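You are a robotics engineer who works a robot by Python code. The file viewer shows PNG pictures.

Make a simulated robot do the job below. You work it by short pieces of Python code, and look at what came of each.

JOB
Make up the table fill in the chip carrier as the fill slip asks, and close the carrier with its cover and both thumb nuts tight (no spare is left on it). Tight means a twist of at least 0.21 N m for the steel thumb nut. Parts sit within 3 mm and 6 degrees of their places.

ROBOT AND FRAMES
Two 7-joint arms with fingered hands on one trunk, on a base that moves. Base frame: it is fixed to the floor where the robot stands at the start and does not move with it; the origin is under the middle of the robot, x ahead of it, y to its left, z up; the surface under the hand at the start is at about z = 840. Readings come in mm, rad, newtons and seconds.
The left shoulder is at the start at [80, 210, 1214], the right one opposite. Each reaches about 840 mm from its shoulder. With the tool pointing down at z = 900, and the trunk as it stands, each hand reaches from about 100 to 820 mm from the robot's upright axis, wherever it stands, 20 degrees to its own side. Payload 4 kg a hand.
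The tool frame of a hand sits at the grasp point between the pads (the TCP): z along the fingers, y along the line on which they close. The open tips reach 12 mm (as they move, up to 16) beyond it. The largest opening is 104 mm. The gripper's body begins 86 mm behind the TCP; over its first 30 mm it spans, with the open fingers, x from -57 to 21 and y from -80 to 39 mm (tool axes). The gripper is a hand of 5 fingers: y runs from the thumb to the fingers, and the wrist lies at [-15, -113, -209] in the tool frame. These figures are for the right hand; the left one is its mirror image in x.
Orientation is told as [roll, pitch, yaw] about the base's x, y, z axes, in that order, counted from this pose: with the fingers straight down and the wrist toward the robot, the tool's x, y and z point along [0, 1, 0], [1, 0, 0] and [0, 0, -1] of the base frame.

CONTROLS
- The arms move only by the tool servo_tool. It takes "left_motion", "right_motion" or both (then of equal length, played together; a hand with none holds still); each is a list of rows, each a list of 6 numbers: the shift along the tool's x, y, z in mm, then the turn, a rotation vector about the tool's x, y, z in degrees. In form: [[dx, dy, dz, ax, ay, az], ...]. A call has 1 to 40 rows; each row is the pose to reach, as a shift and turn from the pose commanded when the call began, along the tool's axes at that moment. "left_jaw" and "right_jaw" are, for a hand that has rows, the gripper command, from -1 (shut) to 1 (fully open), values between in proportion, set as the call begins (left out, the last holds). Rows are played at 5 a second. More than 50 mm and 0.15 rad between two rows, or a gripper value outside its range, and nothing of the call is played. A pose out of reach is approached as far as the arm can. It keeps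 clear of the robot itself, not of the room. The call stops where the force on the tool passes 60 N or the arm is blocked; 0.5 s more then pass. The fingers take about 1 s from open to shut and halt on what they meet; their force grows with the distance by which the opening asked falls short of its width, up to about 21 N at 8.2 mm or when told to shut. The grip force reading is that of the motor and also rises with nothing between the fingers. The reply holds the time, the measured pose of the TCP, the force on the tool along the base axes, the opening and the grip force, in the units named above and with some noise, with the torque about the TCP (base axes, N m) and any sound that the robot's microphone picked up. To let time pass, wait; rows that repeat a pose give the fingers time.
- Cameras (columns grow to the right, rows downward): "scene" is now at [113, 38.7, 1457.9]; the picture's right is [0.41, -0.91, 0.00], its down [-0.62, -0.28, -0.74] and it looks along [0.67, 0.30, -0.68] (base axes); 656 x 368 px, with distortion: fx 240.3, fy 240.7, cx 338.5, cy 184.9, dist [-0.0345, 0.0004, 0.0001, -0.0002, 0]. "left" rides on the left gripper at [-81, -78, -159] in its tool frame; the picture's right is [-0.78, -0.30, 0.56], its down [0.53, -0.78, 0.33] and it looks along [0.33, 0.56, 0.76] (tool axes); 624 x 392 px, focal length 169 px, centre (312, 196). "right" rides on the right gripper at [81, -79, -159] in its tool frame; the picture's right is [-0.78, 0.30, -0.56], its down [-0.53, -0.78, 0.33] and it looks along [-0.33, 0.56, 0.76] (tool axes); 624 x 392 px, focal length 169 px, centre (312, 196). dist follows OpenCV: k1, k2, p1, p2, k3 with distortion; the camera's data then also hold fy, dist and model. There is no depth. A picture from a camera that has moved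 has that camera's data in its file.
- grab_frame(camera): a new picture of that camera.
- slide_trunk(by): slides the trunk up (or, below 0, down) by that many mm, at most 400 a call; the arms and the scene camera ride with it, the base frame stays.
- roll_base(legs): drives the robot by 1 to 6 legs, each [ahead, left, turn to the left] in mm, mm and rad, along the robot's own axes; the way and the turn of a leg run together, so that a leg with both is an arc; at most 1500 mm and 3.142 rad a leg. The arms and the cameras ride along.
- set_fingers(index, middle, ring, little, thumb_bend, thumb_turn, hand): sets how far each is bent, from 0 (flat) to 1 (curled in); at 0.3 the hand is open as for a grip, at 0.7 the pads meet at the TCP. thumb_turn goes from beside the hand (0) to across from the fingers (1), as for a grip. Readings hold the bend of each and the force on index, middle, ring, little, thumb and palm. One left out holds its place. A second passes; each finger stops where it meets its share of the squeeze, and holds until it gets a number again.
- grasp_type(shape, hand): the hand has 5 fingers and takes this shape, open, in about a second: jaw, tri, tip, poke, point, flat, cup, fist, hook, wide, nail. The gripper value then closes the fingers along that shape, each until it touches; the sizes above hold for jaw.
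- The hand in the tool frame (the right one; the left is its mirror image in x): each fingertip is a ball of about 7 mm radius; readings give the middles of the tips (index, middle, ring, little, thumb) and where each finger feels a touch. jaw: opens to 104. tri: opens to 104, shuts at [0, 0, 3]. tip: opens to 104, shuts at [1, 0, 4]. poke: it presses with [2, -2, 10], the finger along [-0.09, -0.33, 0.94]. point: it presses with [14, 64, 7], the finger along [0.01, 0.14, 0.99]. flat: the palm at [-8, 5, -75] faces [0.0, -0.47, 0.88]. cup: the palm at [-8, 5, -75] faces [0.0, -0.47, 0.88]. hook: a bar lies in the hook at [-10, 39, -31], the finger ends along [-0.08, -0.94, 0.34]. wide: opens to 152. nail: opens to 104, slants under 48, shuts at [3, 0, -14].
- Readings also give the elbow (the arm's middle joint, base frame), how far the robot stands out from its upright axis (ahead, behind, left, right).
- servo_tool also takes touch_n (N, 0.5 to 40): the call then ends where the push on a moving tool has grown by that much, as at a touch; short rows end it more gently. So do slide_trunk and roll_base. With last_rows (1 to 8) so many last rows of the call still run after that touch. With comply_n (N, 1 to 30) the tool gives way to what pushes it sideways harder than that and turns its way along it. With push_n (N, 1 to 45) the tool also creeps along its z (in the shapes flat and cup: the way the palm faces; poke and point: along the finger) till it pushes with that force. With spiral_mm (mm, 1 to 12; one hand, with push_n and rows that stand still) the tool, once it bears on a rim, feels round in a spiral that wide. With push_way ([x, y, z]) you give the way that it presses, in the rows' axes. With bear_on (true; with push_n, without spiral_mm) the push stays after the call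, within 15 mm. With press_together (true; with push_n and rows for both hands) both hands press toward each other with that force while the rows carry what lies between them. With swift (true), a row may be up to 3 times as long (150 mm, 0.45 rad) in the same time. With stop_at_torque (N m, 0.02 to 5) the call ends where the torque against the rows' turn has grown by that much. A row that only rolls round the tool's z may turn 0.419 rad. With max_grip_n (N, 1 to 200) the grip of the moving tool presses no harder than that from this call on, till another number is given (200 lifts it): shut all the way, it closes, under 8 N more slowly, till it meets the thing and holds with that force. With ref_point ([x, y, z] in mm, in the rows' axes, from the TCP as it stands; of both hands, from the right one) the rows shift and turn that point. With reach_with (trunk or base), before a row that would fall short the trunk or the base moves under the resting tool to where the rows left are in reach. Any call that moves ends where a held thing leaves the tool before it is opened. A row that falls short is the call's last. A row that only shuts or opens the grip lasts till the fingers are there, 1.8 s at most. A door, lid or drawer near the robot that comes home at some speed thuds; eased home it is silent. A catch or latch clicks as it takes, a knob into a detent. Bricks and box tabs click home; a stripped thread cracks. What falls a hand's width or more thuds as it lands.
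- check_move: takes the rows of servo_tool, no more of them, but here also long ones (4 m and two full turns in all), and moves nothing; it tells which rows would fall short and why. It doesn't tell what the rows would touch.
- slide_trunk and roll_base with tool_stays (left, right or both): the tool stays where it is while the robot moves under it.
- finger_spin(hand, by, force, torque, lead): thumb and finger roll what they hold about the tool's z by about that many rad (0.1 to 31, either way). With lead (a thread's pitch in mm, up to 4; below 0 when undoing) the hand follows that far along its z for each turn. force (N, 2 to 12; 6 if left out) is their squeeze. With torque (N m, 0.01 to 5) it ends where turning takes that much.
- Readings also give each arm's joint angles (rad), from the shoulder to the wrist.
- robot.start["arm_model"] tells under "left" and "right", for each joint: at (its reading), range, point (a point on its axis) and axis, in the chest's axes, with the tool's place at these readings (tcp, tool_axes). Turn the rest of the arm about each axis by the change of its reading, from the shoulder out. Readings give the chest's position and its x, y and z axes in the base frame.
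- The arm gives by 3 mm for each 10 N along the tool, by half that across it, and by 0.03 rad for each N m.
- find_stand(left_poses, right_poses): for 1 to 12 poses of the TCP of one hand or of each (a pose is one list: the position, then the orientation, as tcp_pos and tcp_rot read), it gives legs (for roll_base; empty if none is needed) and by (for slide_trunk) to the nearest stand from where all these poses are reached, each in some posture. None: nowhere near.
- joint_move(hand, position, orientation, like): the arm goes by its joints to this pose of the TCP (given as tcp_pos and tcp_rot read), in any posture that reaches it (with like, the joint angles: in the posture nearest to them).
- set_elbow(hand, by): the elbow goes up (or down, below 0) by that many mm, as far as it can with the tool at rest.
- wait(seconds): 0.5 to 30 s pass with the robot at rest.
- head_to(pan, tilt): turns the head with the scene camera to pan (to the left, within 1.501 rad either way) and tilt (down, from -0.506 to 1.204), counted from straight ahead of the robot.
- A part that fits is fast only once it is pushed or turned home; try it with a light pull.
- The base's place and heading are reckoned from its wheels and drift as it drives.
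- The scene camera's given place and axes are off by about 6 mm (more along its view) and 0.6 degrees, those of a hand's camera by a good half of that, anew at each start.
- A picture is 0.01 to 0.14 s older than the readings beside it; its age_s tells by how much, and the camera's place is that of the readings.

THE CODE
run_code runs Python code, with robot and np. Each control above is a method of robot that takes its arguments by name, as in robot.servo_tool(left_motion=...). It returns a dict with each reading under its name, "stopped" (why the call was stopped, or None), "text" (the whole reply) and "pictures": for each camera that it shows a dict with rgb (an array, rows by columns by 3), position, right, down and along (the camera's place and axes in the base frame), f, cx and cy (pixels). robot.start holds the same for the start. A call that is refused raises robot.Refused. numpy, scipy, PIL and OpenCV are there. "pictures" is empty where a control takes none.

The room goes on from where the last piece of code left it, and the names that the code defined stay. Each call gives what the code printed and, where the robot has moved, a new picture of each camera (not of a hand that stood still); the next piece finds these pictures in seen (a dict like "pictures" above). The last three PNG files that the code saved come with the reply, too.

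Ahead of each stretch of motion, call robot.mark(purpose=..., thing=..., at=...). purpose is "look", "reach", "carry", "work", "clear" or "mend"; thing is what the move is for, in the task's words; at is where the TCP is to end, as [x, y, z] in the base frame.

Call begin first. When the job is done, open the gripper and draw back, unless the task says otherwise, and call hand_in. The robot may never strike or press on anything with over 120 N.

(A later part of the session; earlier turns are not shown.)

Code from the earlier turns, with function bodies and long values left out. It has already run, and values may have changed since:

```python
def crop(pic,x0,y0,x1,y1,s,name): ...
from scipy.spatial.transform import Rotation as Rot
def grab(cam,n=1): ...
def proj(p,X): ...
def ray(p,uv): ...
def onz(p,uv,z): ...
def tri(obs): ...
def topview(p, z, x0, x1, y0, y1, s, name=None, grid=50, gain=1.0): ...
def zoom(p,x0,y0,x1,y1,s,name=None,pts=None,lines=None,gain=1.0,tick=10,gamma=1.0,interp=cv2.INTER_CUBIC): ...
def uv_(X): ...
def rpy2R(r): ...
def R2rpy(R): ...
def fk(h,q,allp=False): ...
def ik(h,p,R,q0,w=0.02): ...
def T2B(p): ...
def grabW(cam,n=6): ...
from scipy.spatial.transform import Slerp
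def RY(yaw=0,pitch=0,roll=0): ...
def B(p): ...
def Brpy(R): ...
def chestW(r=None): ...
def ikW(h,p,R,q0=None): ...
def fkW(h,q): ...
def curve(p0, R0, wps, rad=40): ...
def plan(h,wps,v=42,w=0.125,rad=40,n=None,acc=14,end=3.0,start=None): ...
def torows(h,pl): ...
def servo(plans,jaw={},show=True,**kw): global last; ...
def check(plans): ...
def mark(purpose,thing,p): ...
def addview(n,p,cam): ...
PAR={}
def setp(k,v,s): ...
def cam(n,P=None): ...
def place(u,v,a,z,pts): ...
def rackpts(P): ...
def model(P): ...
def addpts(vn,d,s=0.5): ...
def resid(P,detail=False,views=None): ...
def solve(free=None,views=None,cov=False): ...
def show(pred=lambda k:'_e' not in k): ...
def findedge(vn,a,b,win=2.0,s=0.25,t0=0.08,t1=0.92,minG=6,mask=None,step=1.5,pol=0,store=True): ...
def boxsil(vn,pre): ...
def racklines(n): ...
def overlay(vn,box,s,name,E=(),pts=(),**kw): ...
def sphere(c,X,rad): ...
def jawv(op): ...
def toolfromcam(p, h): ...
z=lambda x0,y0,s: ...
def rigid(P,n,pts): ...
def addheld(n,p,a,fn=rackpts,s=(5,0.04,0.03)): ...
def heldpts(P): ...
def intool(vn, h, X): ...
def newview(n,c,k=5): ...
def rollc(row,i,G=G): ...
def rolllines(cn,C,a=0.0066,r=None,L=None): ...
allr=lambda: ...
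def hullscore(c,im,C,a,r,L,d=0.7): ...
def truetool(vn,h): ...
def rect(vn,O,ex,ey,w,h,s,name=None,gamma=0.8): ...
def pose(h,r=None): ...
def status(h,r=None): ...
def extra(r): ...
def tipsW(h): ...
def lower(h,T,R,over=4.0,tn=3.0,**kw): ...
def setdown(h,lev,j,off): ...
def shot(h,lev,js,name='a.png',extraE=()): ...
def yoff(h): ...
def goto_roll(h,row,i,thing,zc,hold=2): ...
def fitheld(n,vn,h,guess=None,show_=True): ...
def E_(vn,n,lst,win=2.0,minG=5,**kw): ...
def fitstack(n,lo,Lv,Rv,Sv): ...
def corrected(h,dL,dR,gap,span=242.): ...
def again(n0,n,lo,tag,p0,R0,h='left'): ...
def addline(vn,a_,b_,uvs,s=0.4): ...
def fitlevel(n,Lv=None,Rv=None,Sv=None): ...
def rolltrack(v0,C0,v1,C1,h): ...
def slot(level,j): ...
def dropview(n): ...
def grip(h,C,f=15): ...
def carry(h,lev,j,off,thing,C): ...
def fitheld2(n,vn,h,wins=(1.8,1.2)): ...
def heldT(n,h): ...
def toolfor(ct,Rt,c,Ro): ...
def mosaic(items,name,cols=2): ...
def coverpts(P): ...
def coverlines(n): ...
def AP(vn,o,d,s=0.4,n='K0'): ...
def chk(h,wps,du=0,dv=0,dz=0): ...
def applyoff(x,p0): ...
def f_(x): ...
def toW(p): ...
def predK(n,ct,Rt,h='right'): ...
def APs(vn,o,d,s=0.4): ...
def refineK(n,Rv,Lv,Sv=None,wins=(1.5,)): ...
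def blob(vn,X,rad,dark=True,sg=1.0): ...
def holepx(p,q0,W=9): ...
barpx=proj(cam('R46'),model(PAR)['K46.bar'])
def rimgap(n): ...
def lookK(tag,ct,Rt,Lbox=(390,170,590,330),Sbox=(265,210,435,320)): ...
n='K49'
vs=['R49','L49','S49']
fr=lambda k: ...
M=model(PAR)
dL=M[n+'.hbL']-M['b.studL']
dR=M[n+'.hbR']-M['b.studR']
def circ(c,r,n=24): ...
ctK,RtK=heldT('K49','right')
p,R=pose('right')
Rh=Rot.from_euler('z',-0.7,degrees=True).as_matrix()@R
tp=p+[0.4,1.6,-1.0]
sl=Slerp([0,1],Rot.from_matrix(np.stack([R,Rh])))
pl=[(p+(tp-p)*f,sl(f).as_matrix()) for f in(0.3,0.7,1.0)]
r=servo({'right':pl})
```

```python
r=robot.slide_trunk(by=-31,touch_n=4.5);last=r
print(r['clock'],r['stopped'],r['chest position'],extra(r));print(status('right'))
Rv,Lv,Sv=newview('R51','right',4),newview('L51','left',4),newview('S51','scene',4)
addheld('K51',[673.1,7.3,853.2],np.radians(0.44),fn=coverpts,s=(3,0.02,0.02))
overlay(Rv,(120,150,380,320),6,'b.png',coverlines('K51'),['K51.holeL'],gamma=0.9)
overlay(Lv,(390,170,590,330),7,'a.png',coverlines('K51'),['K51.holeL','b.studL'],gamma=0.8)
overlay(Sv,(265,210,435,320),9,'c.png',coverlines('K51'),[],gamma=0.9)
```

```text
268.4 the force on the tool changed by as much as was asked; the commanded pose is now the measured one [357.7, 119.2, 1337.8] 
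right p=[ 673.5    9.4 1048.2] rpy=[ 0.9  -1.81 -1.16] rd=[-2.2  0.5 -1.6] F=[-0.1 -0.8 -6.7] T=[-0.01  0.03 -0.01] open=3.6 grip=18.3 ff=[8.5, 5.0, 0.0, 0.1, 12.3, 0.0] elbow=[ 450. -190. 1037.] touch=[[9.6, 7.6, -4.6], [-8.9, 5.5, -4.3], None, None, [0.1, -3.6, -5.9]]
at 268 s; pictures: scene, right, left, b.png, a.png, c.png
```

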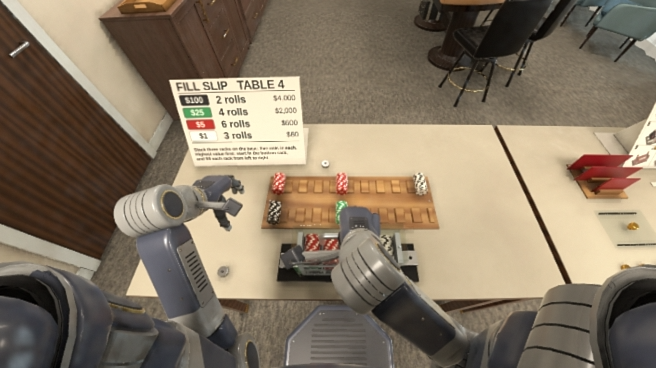

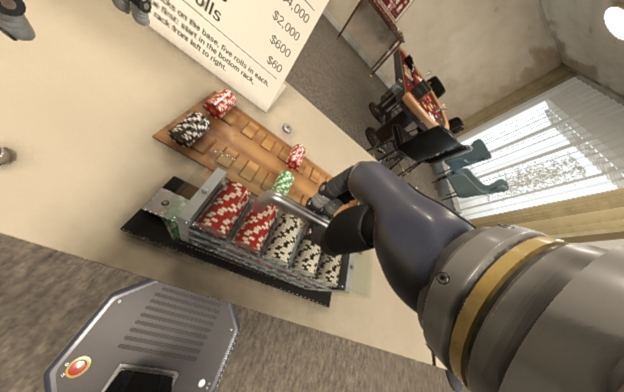

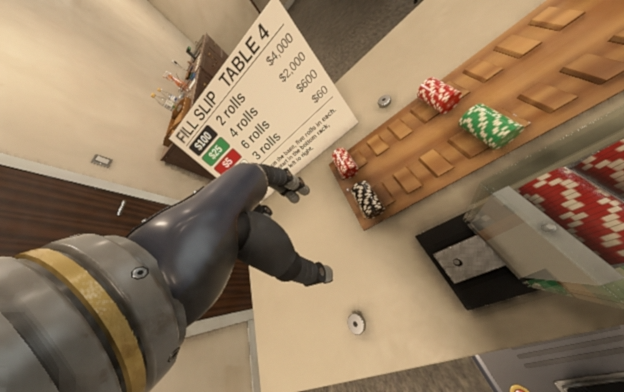

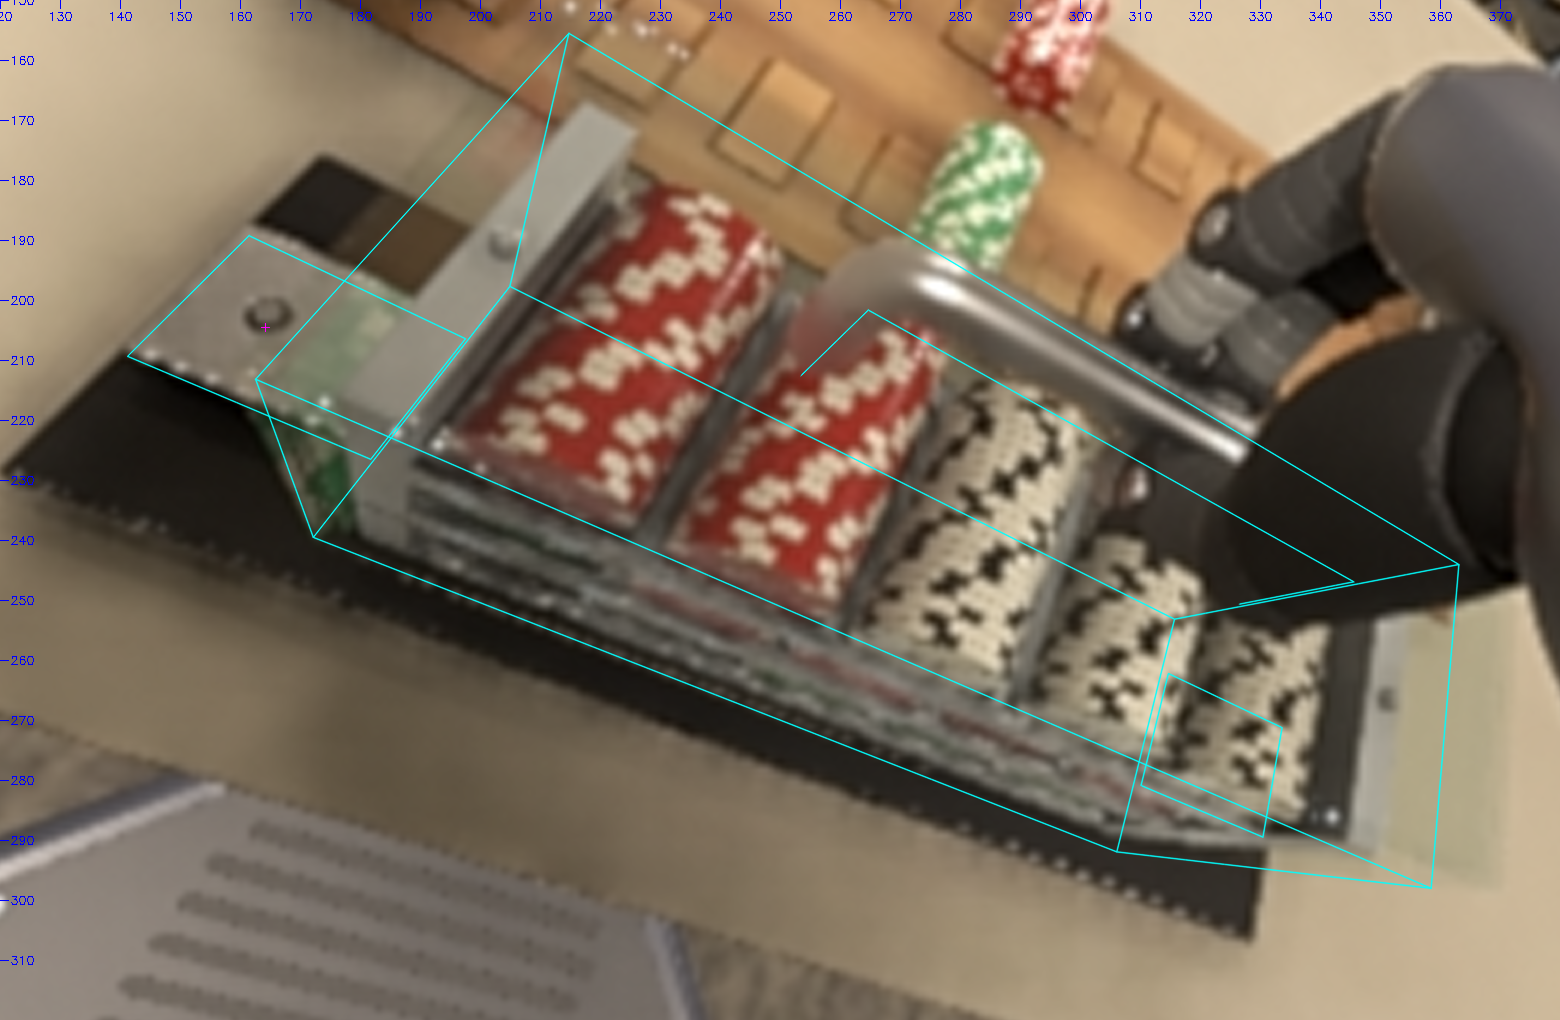

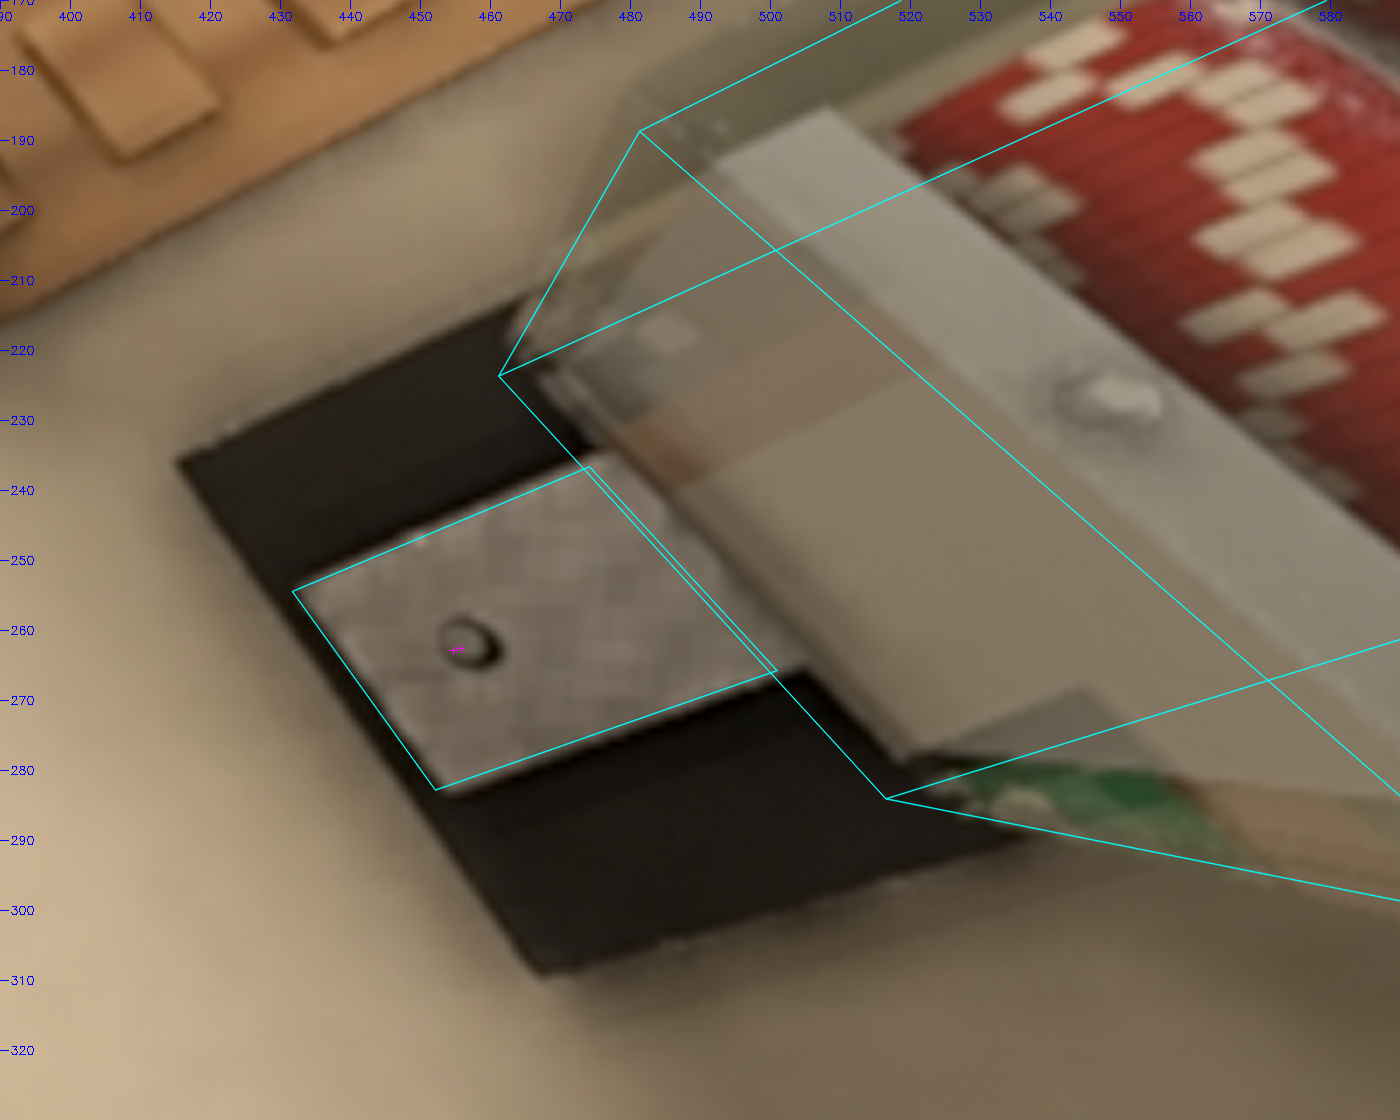

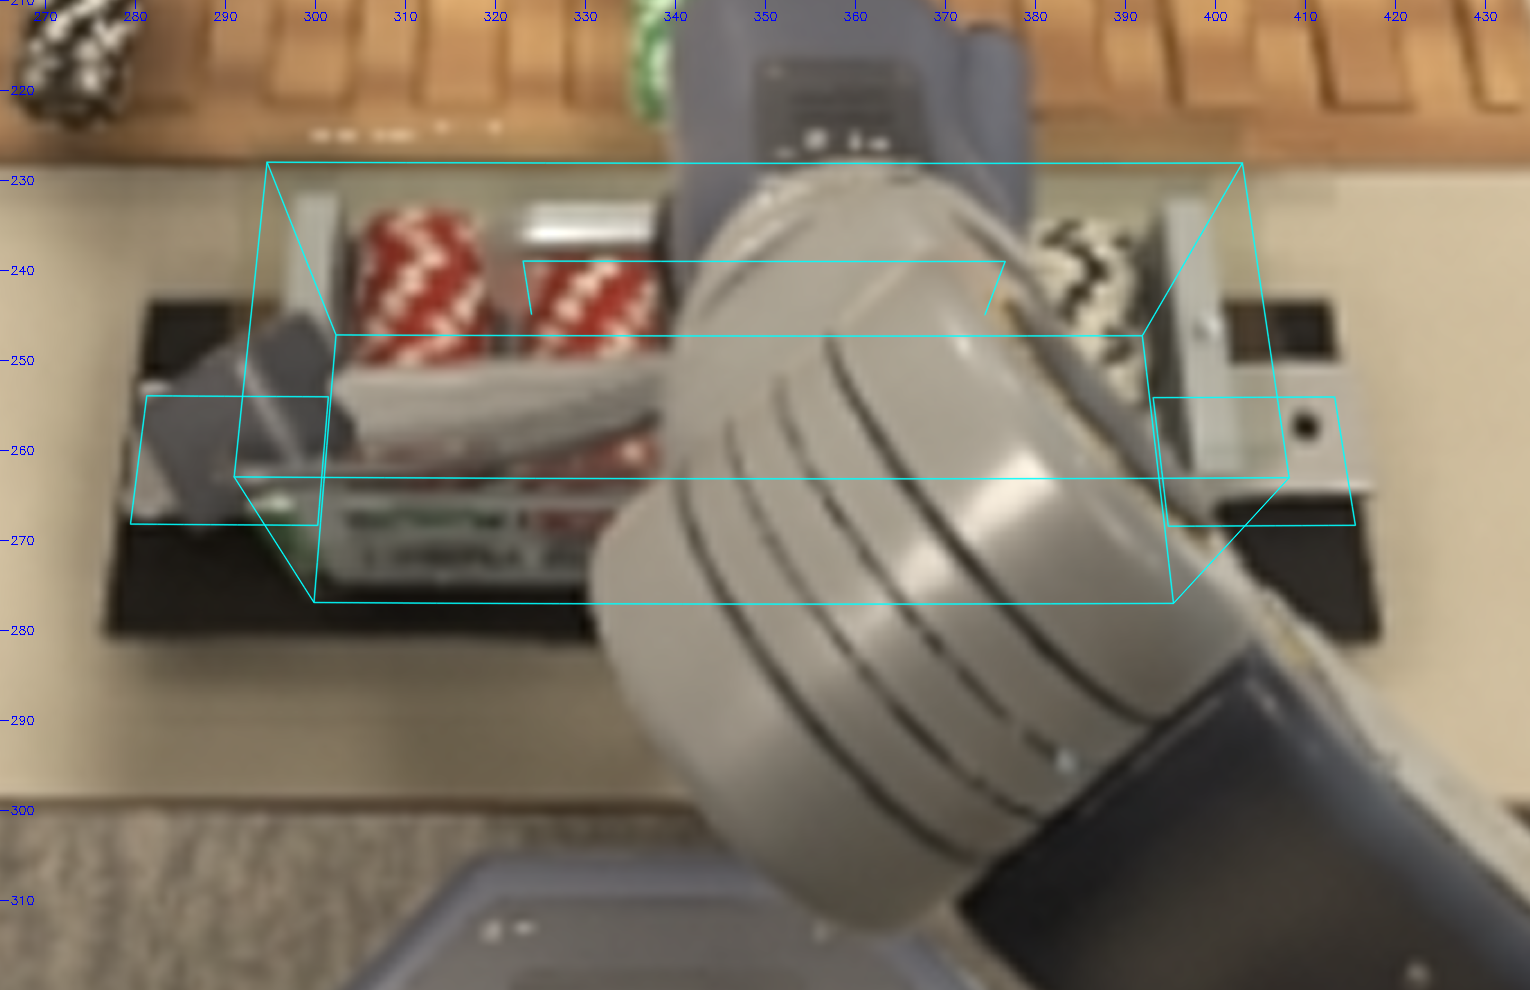

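```python
n='K51';addheld(n,[673.1,7.3,872],np.radians(0.9),fn=coverpts,s=(5,0.03,0.03))
AP('R51',(120,150,6),dict(holeL=(267,315),LFto=(251,223),LNto=(128,350)),n=n)
AP('R51',(120,150,6),dict(postL=(825,330),RNt=(1503,890)),1.0,n=n)
APs('R51',(120,150,6),{'H37.LFot':(586,101),'H37.LFit':(640,131),'b.FLt':(324,153),'b.NLt':(0,471),'b.NRt':(1254,942)},0.5)
AP('L51',(390,170,7),dict(holeL=(470,644),LFto=(297,584),LNto=(452,797),LNti=(806,667)),n=n)
AP('L51',(390,170,7),dict(LFt=(640,82)),1.0,n=n)
APs('L51',(390,170,7),{'b.FLt':(174,461),'b.NLt':(541,979),'H37.LFit':(828,105),'H37.LFot':(718,162)},0.5)
AP('S51',(265,210,9),dict(LFto=(138,382),LNto=(127,518),RFto=(1355,361),RNto=(1372,492),holeR=(1305,426)),0.35,n=n)
APs('S51',(265,210,9),{'b.FLt':(148,300),'b.FRt':(1332,300)},0.35)
def fitK2(n,Rv,Lv,Sv):
    vs=[Rv,Lv,Sv];fr=lambda k:k.startswith(tuple([n+'_']+[v+'_' for v in vs]))
    solve(fr,views=vs)
    for it in range(2):
        E_(Lv,n,[('LFto','LNto'),('LFto','LFti',0.05,0.8),('LNto','LNti',0.1,0.9)],1.5,minG=10);E_(Lv,'b',[('FLt','NLt'),('FLt','FRt',0.01,0.12)],1.5,minG=20)
        E_(Sv,n,[('RFto','RFti',0.2,0.55),('RNtb','RNtj',0.2,0.6)],1.5,minG=20,s=0.15)
        E_(Sv,'b',[('FLt','FRt',0.93,0.985),('FRt','NRt',0.04,0.2),('NRb','NLb',0.01,0.04),('NLb','NRb',0.02,0.35),('FLt','NLt',0.65,0.95)],1.5,minG=20,s=0.15)
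        solve(fr,views=vs)
    show(lambda k:k.startswith(n+'_'));M=model(PAR)
    dL=M[n+'.hbL']-M['b.studL'];dR=M[n+'.hbR']-M['b.studR'];print('hole-studtop L',dL.round(1),'R',dR.round(1))
    print([intool(Rv,'right',M[n+'.'+k]).round(1) for k in('bar','hbL','hbR')])
    for k,e in resid(PAR,True,vs).items():
        if (np.abs(e).max() if len(k)==2 else abs(e[0]))>0.6: print(k,e.round(1))
    return M
M=fitK2(n,'R51','L51','S51')
mosaic([('S50',(395,240,425,285),20,None),('S51',(395,240,425,285),20,dict(lines=[circ(M['b.studR'],4),circ(M[n+'.holeR'],4.5),[M[n+'.'+k] for k in('RFti','RFto','RNto','RNti')],[M['b.'+k] for k in('FLt','FRt','NRt','NRb','NLb')]])),('S51',(395,240,425,285),20,None)],'c.png',cols=3)
print(last['right_fingertips'])
```

```text
K51_u=674.77(0.25)  K51_v=6.74(0.19)  K51_z=871.13(0.89)  K51_a=1.27(0.08)  K51_rx=-1.19(0.21)  K51_ry=0.21(0.27)
hole-studtop L [-0.9 -0.6 -6.3] R [ 4.2 -0.6  1. ]
[array([ -0.1,   2.2, -11.2]), array([167.5, -11.6, 183.3]), array([-182.6,    3.2,  169.8])]
('R51', 'K51.postL') [0.1 2.1]
('R51', 'K51.RNt') [-0.3 -2.2]
('L51', 'K51.holeL') [-0.6  0.3]
('L51', 'K51.LFt') [-0.5  1. ]
('S51', 'K51.LNto') [-0.4 -1.2]
('S51', 'b.FLt') [-0.1 -0.8]
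[[8.7, 7.5, 2.7], [-9.7, 5.6, 3.6], [-24.9, -4.3, -66.3], [-37.3, -5.0, -70.8], [0.4, -4.8, 2.1]]
at 268 s; pictures: c.png
```

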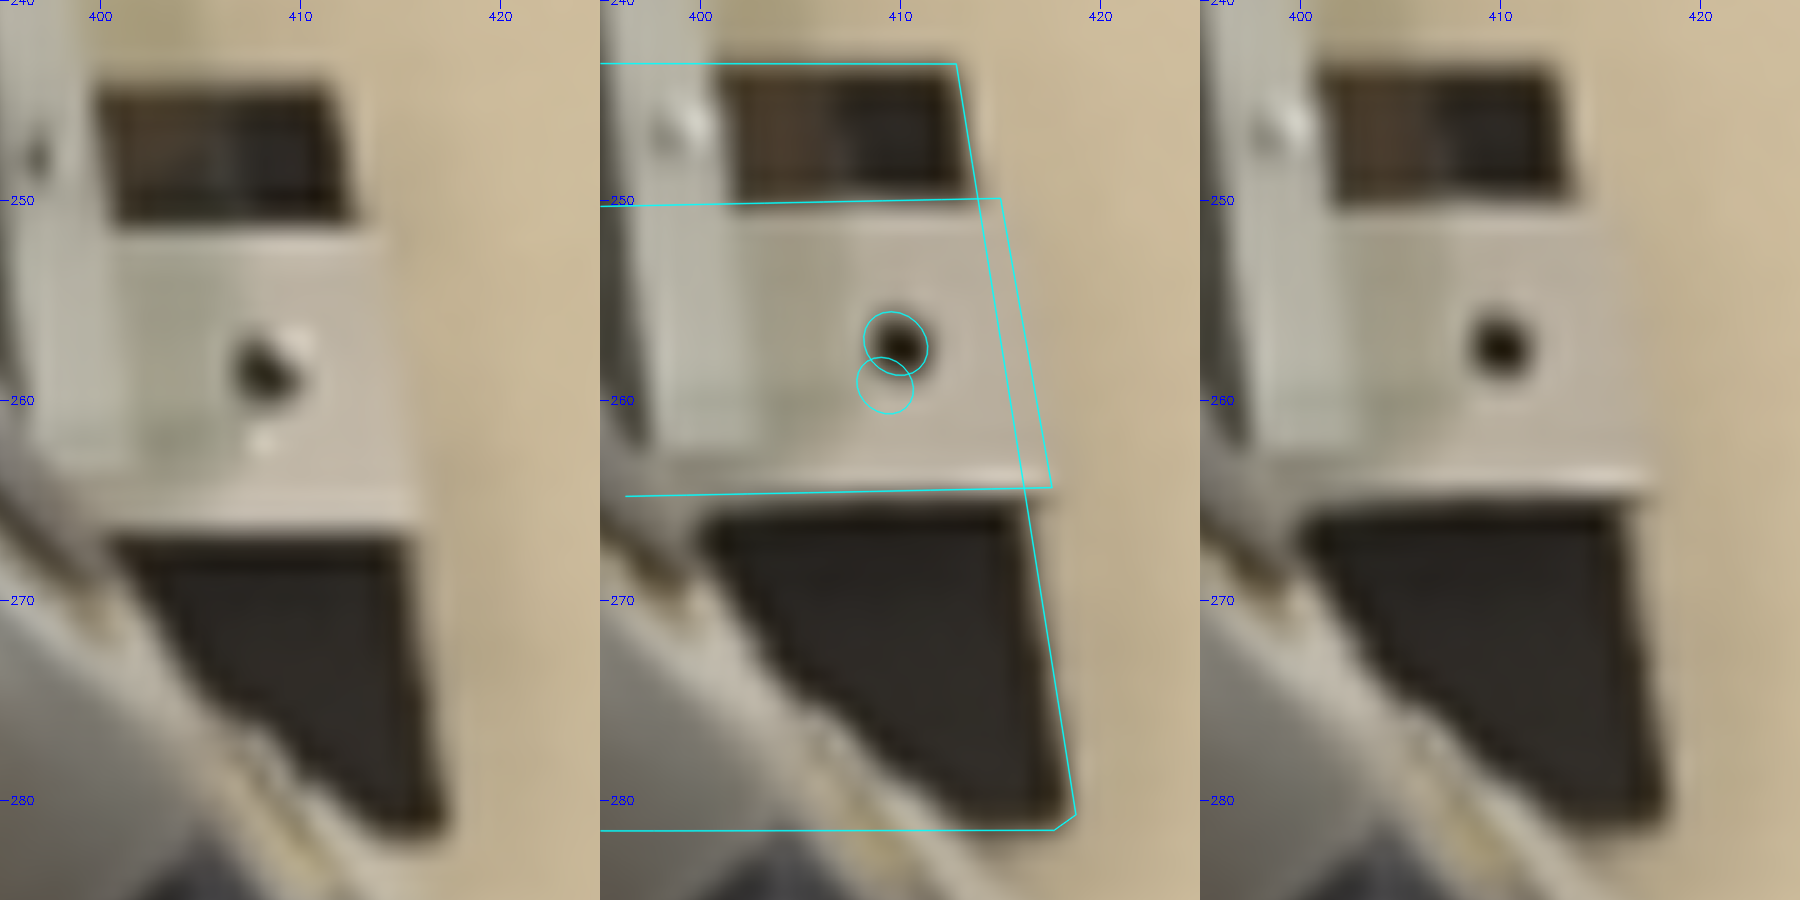

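```python
mark('mend','cover',[671.5,9.4,1048])
p,R=pose('right');Rh=Rot.from_euler('z',-0.9,degrees=True).as_matrix()@R;tp=p+[-2.2,0.2,0]
sl=Slerp([0,1],Rot.from_matrix(np.stack([R,Rh])))
pl=[(p+(tp-p)*f,sl(f).as_matrix()) for f in(0.25,0.6,0.9,1.0)]
r=servo({'right':pl})
Rv,Lv,Sv=newview('R52','right',4),newview('L52','left',4),newview('S52','scene',4)
for i in range(6): PAR[f'S52_e{i}']=PAR[f'S51_e{i}']
zoom(cam('L52'),425,240,505,300,15,'a.png',gamma=0.6)
mosaic([('S51',(395,240,425,285),20,None),('S52',(395,240,425,285),20,dict(lines=[circ(M['b.studR'],4),circ(M['b.studR']+[0,0,6],4.5),[M['b.'+k] for k in('FLt','FRt','NRt','NRb','NLb')]])),('S52',(395,240,425,285),20,None)],'c.png',cols=3)
```

```text
t 269.4 rows 4 stopped None 
  right p=[ 673.    11.7 1048.6] rpy=[ 0.99 -1.8  -1.81] rd=[-4.9 -0.8 -1.4] F=[ 0.5 -1.3 -6.7] T=[-0.03  0.02 -0.05] open=3.5 grip=18.0 ff=[8.1, 4.7, 0.1, 0.1, 12.4, 0.0] elbow=[ 450. -193. 1037.] touch=[[8.9, 8.1, -5.1], [-9.8, 6.9, -4.5], None, None, [0.4, -3.9, -7.1]]
at 269 s; pictures: scene, a.png, c.png
```

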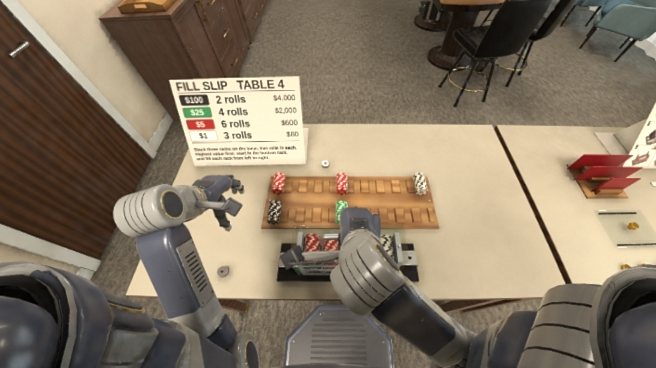

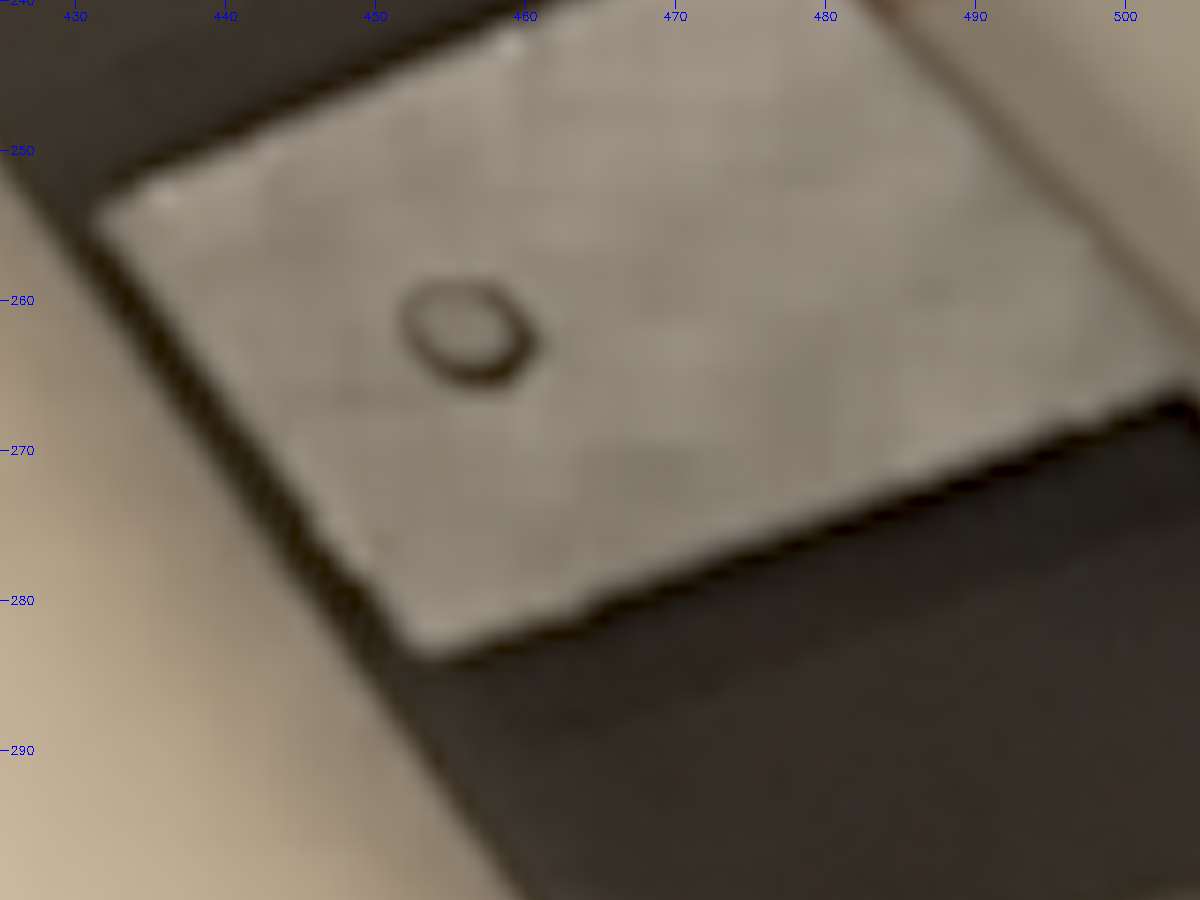

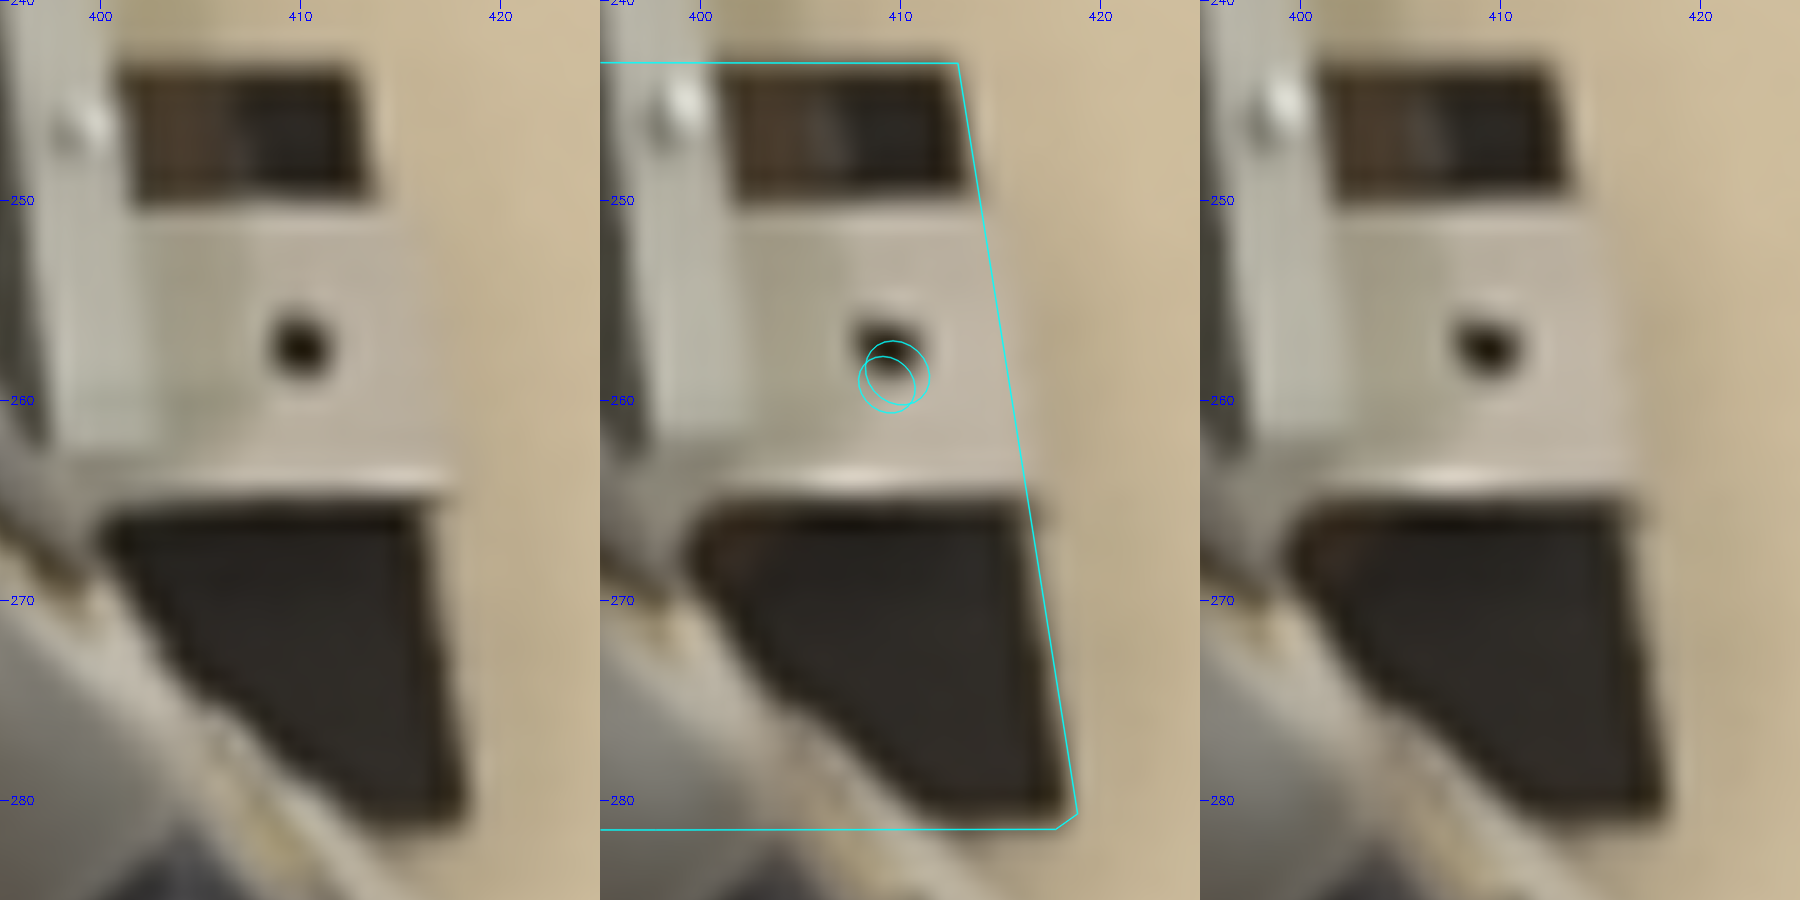

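```python
def pivot(d,dyaw,tag):
    p,R=pose('right');Rh=Rot.from_euler('z',dyaw,degrees=True).as_matrix()@R;tp=p+d
    sl=Slerp([0,1],Rot.from_matrix(np.stack([R,Rh])))
    r=servo({'right':[(p+(tp-p)*f,sl(f).as_matrix()) for f in(0.25,0.6,0.9,1.0)]})
    Rv,Lv,Sv=newview('R'+tag,'right',4),newview('L'+tag,'left',4),newview('S'+tag,'scene',4)
    for i in range(6): PAR[f'{Sv}_e{i}']=PAR[f'S51_e{i}']
    mosaic([('S52',(395,240,425,285),20,None),(Sv,(395,240,425,285),20,dict(lines=[circ(M['b.studR'],4),circ(M['b.studR']+[0,0,6],4.5),[M['b.'+k] for k in('FLt','FRt','NRt','NRb','NLb')]])),(Sv,(395,240,425,285),20,None)],'c.png',cols=3)
pivot(np.array([-2.8,-2.2,0]),-0.6,'53')
```

```text
t 270.5 rows 4 stopped None 
  right p=[ 669.7    8.5 1048. ] rpy=[ 1.06 -2.12 -2.37] rd=[-4.4  0.4 -0.7] F=[ 0.6  0.1 -7.2] T=[-0.   -0.01 -0.04] open=3.4 grip=18.3 ff=[8.0, 4.8, 0.0, 0.0, 12.5, 0.1] elbow=[ 446. -197. 1038.] touch=[[9.3, 8.0, -5.4], [-9.8, 7.0, -3.0], None, None, [0.7, -2.4, -5.9]]
at 270 s; pictures: scene, c.png
```

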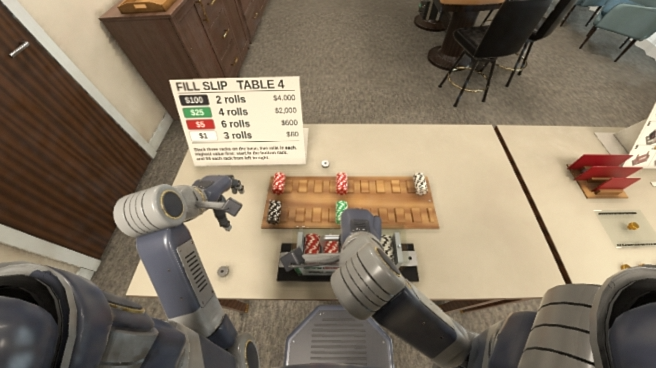

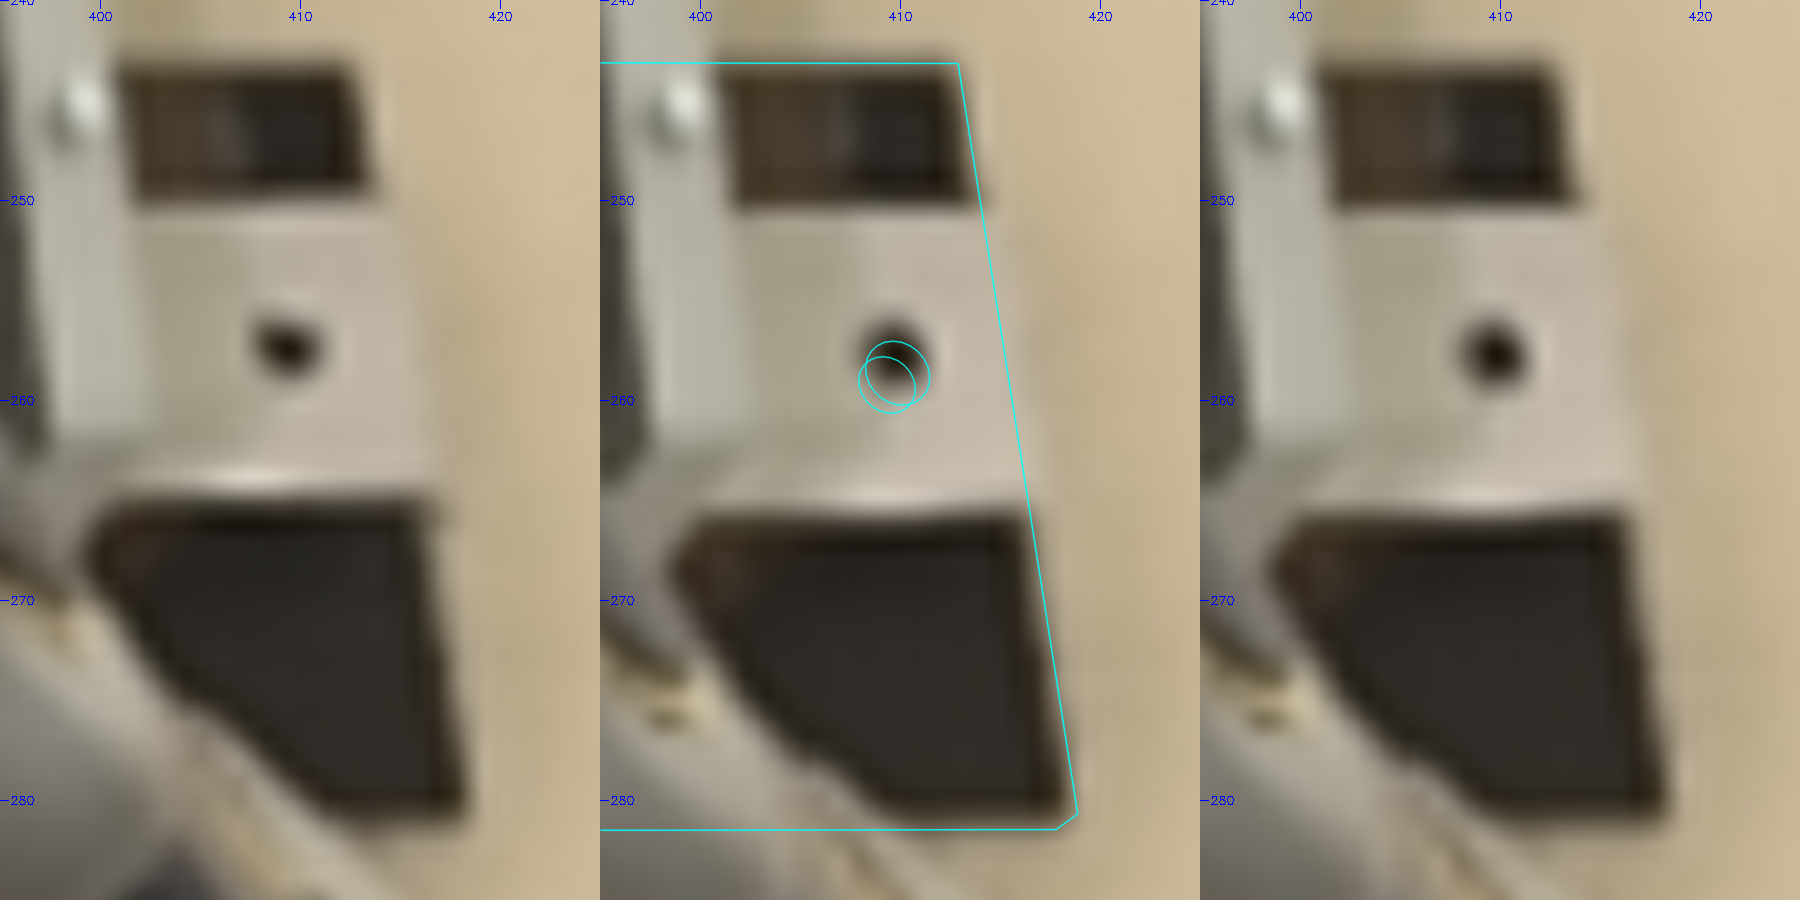

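```python
pivot(np.array([-0.3,-0.3,0]),-1.2,'54')
```

```text
t 271.7 rows 4 stopped None 
  right p=[ 667.3    8.7 1047.4] rpy=[ 1.05 -2.03 -4.01] rd=[-3.4  0.6  0.3] F=[ 1.4 -0.3 -7.5] T=[ 0.04 -0.01  0.01] open=3.4 grip=18.1 ff=[7.8, 5.1, 0.0, 0.1, 12.5, 0.0] elbow=[ 448. -194. 1035.] touch=[[8.9, 7.4, -5.3], [-10.0, 6.9, -2.9], None, None, [-0.1, -2.9, -6.2]]
at 272 s; pictures: scene, c.png
```

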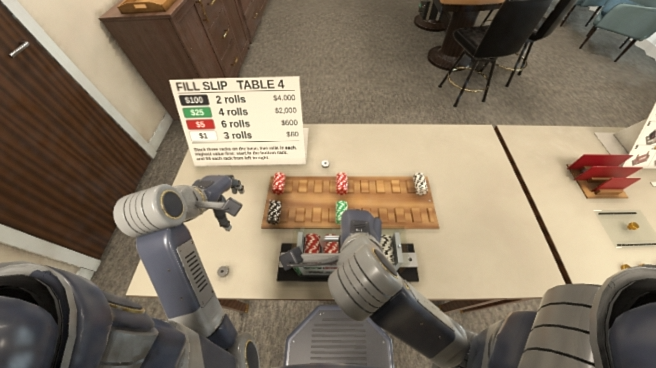

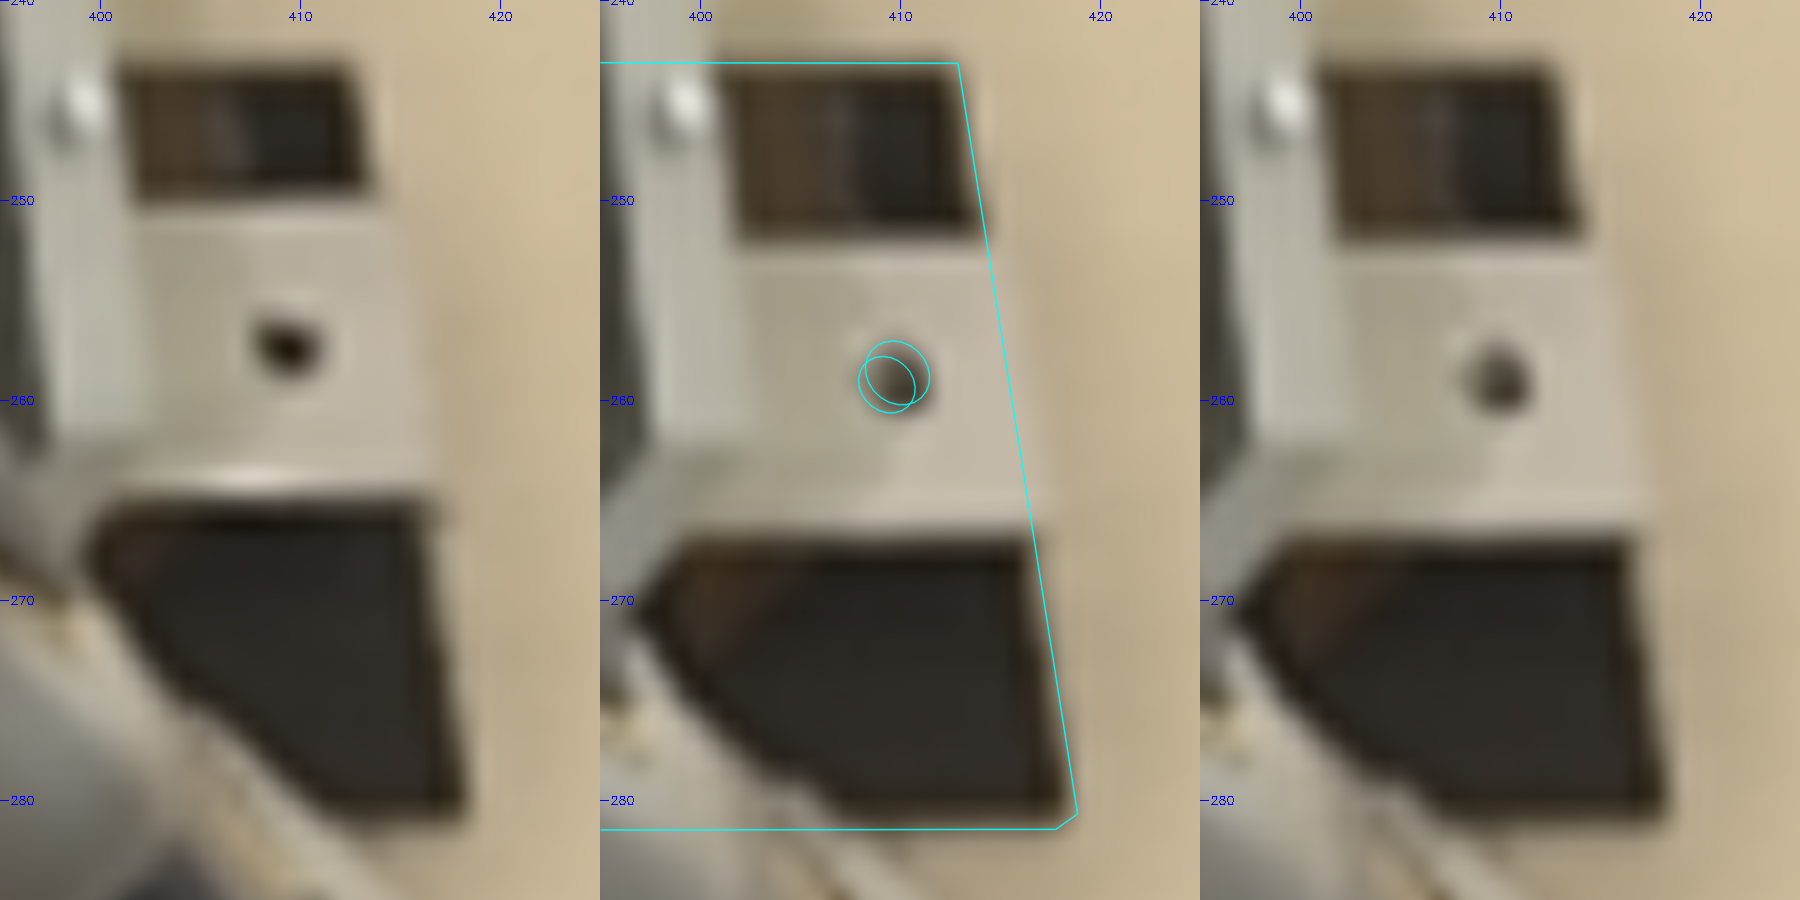

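```python
mark('carry','cover',[670.5,8,1028])
p,R=pose('right')
pl=[(p+[du,dv,-dz],R) for du,dv,dz in[(0.3,0,1.5),(0.8,0,4),(1.6,-0.3,7),(2.4,-0.6,10),(2.8,-0.8,13),(3,-0.8,16),(3,-0.8,18.5),(3,-0.8,20.5),(3,-0.8,22.5),(3,-0.8,24)]]
r=servo({'right':pl},touch_n=5.0)
print(r['right_fingertips'])
Rv,Lv,Sv=newview('R55','right',4),newview('L55','left',4),newview('S55','scene',4)
for i in range(6): PAR[f'{Sv}_e{i}']=PAR[f'S51_e{i}'];PAR[f'{Lv}_e{i}']=PAR[f'L51_e{i}']
addheld('K55',[673.1,7.3,853.2],np.radians(0.44),fn=coverpts,s=(3,0.02,0.02))
overlay(Rv,(120,150,380,320),6,'b.png',coverlines('K55'),['K55.holeL'],gamma=0.9)
overlay(Lv,(390,170,590,330),7,'a.png',coverlines('K55'),['K55.holeL','b.studL'],gamma=0.8)
overlay(Sv,(265,210,435,320),9,'c.png',coverlines('K55'),[],gamma=0.9)
```

```text
t 272.9 rows 10 stopped stopped in row 4 (right hand): the force on the tool changed by as much as was asked; the commanded pose now lies on the row's line, as far along as the tool got 
  right p=[ 668.9    8.4 1045.6] rpy=[ 0.81 -1.94 -3.99] rd=[-3.5  1.  -0.7] F=[ 0.2  0.9 -8.2] T=[ 0.02 -0.   -0.03] open=3.6 grip=17.7 ff=[8.1, 5.2, 0.1, 0.0, 12.2, 0.0] elbow=[ 450. -194. 1039.] touch=[[9.7, 8.1, -4.5], [-9.3, 7.2, -3.7], None, None, [0.6, -2.9, -6.4]]
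[[8.0, 6.0, 2.8], [-9.7, 5.8, 4.0], [-24.9, -4.3, -66.3], [-37.3, -5.0, -70.8], [-0.2, -4.7, 1.2]]
at 273 s; pictures: scene, b.png, a.png, c.png
```

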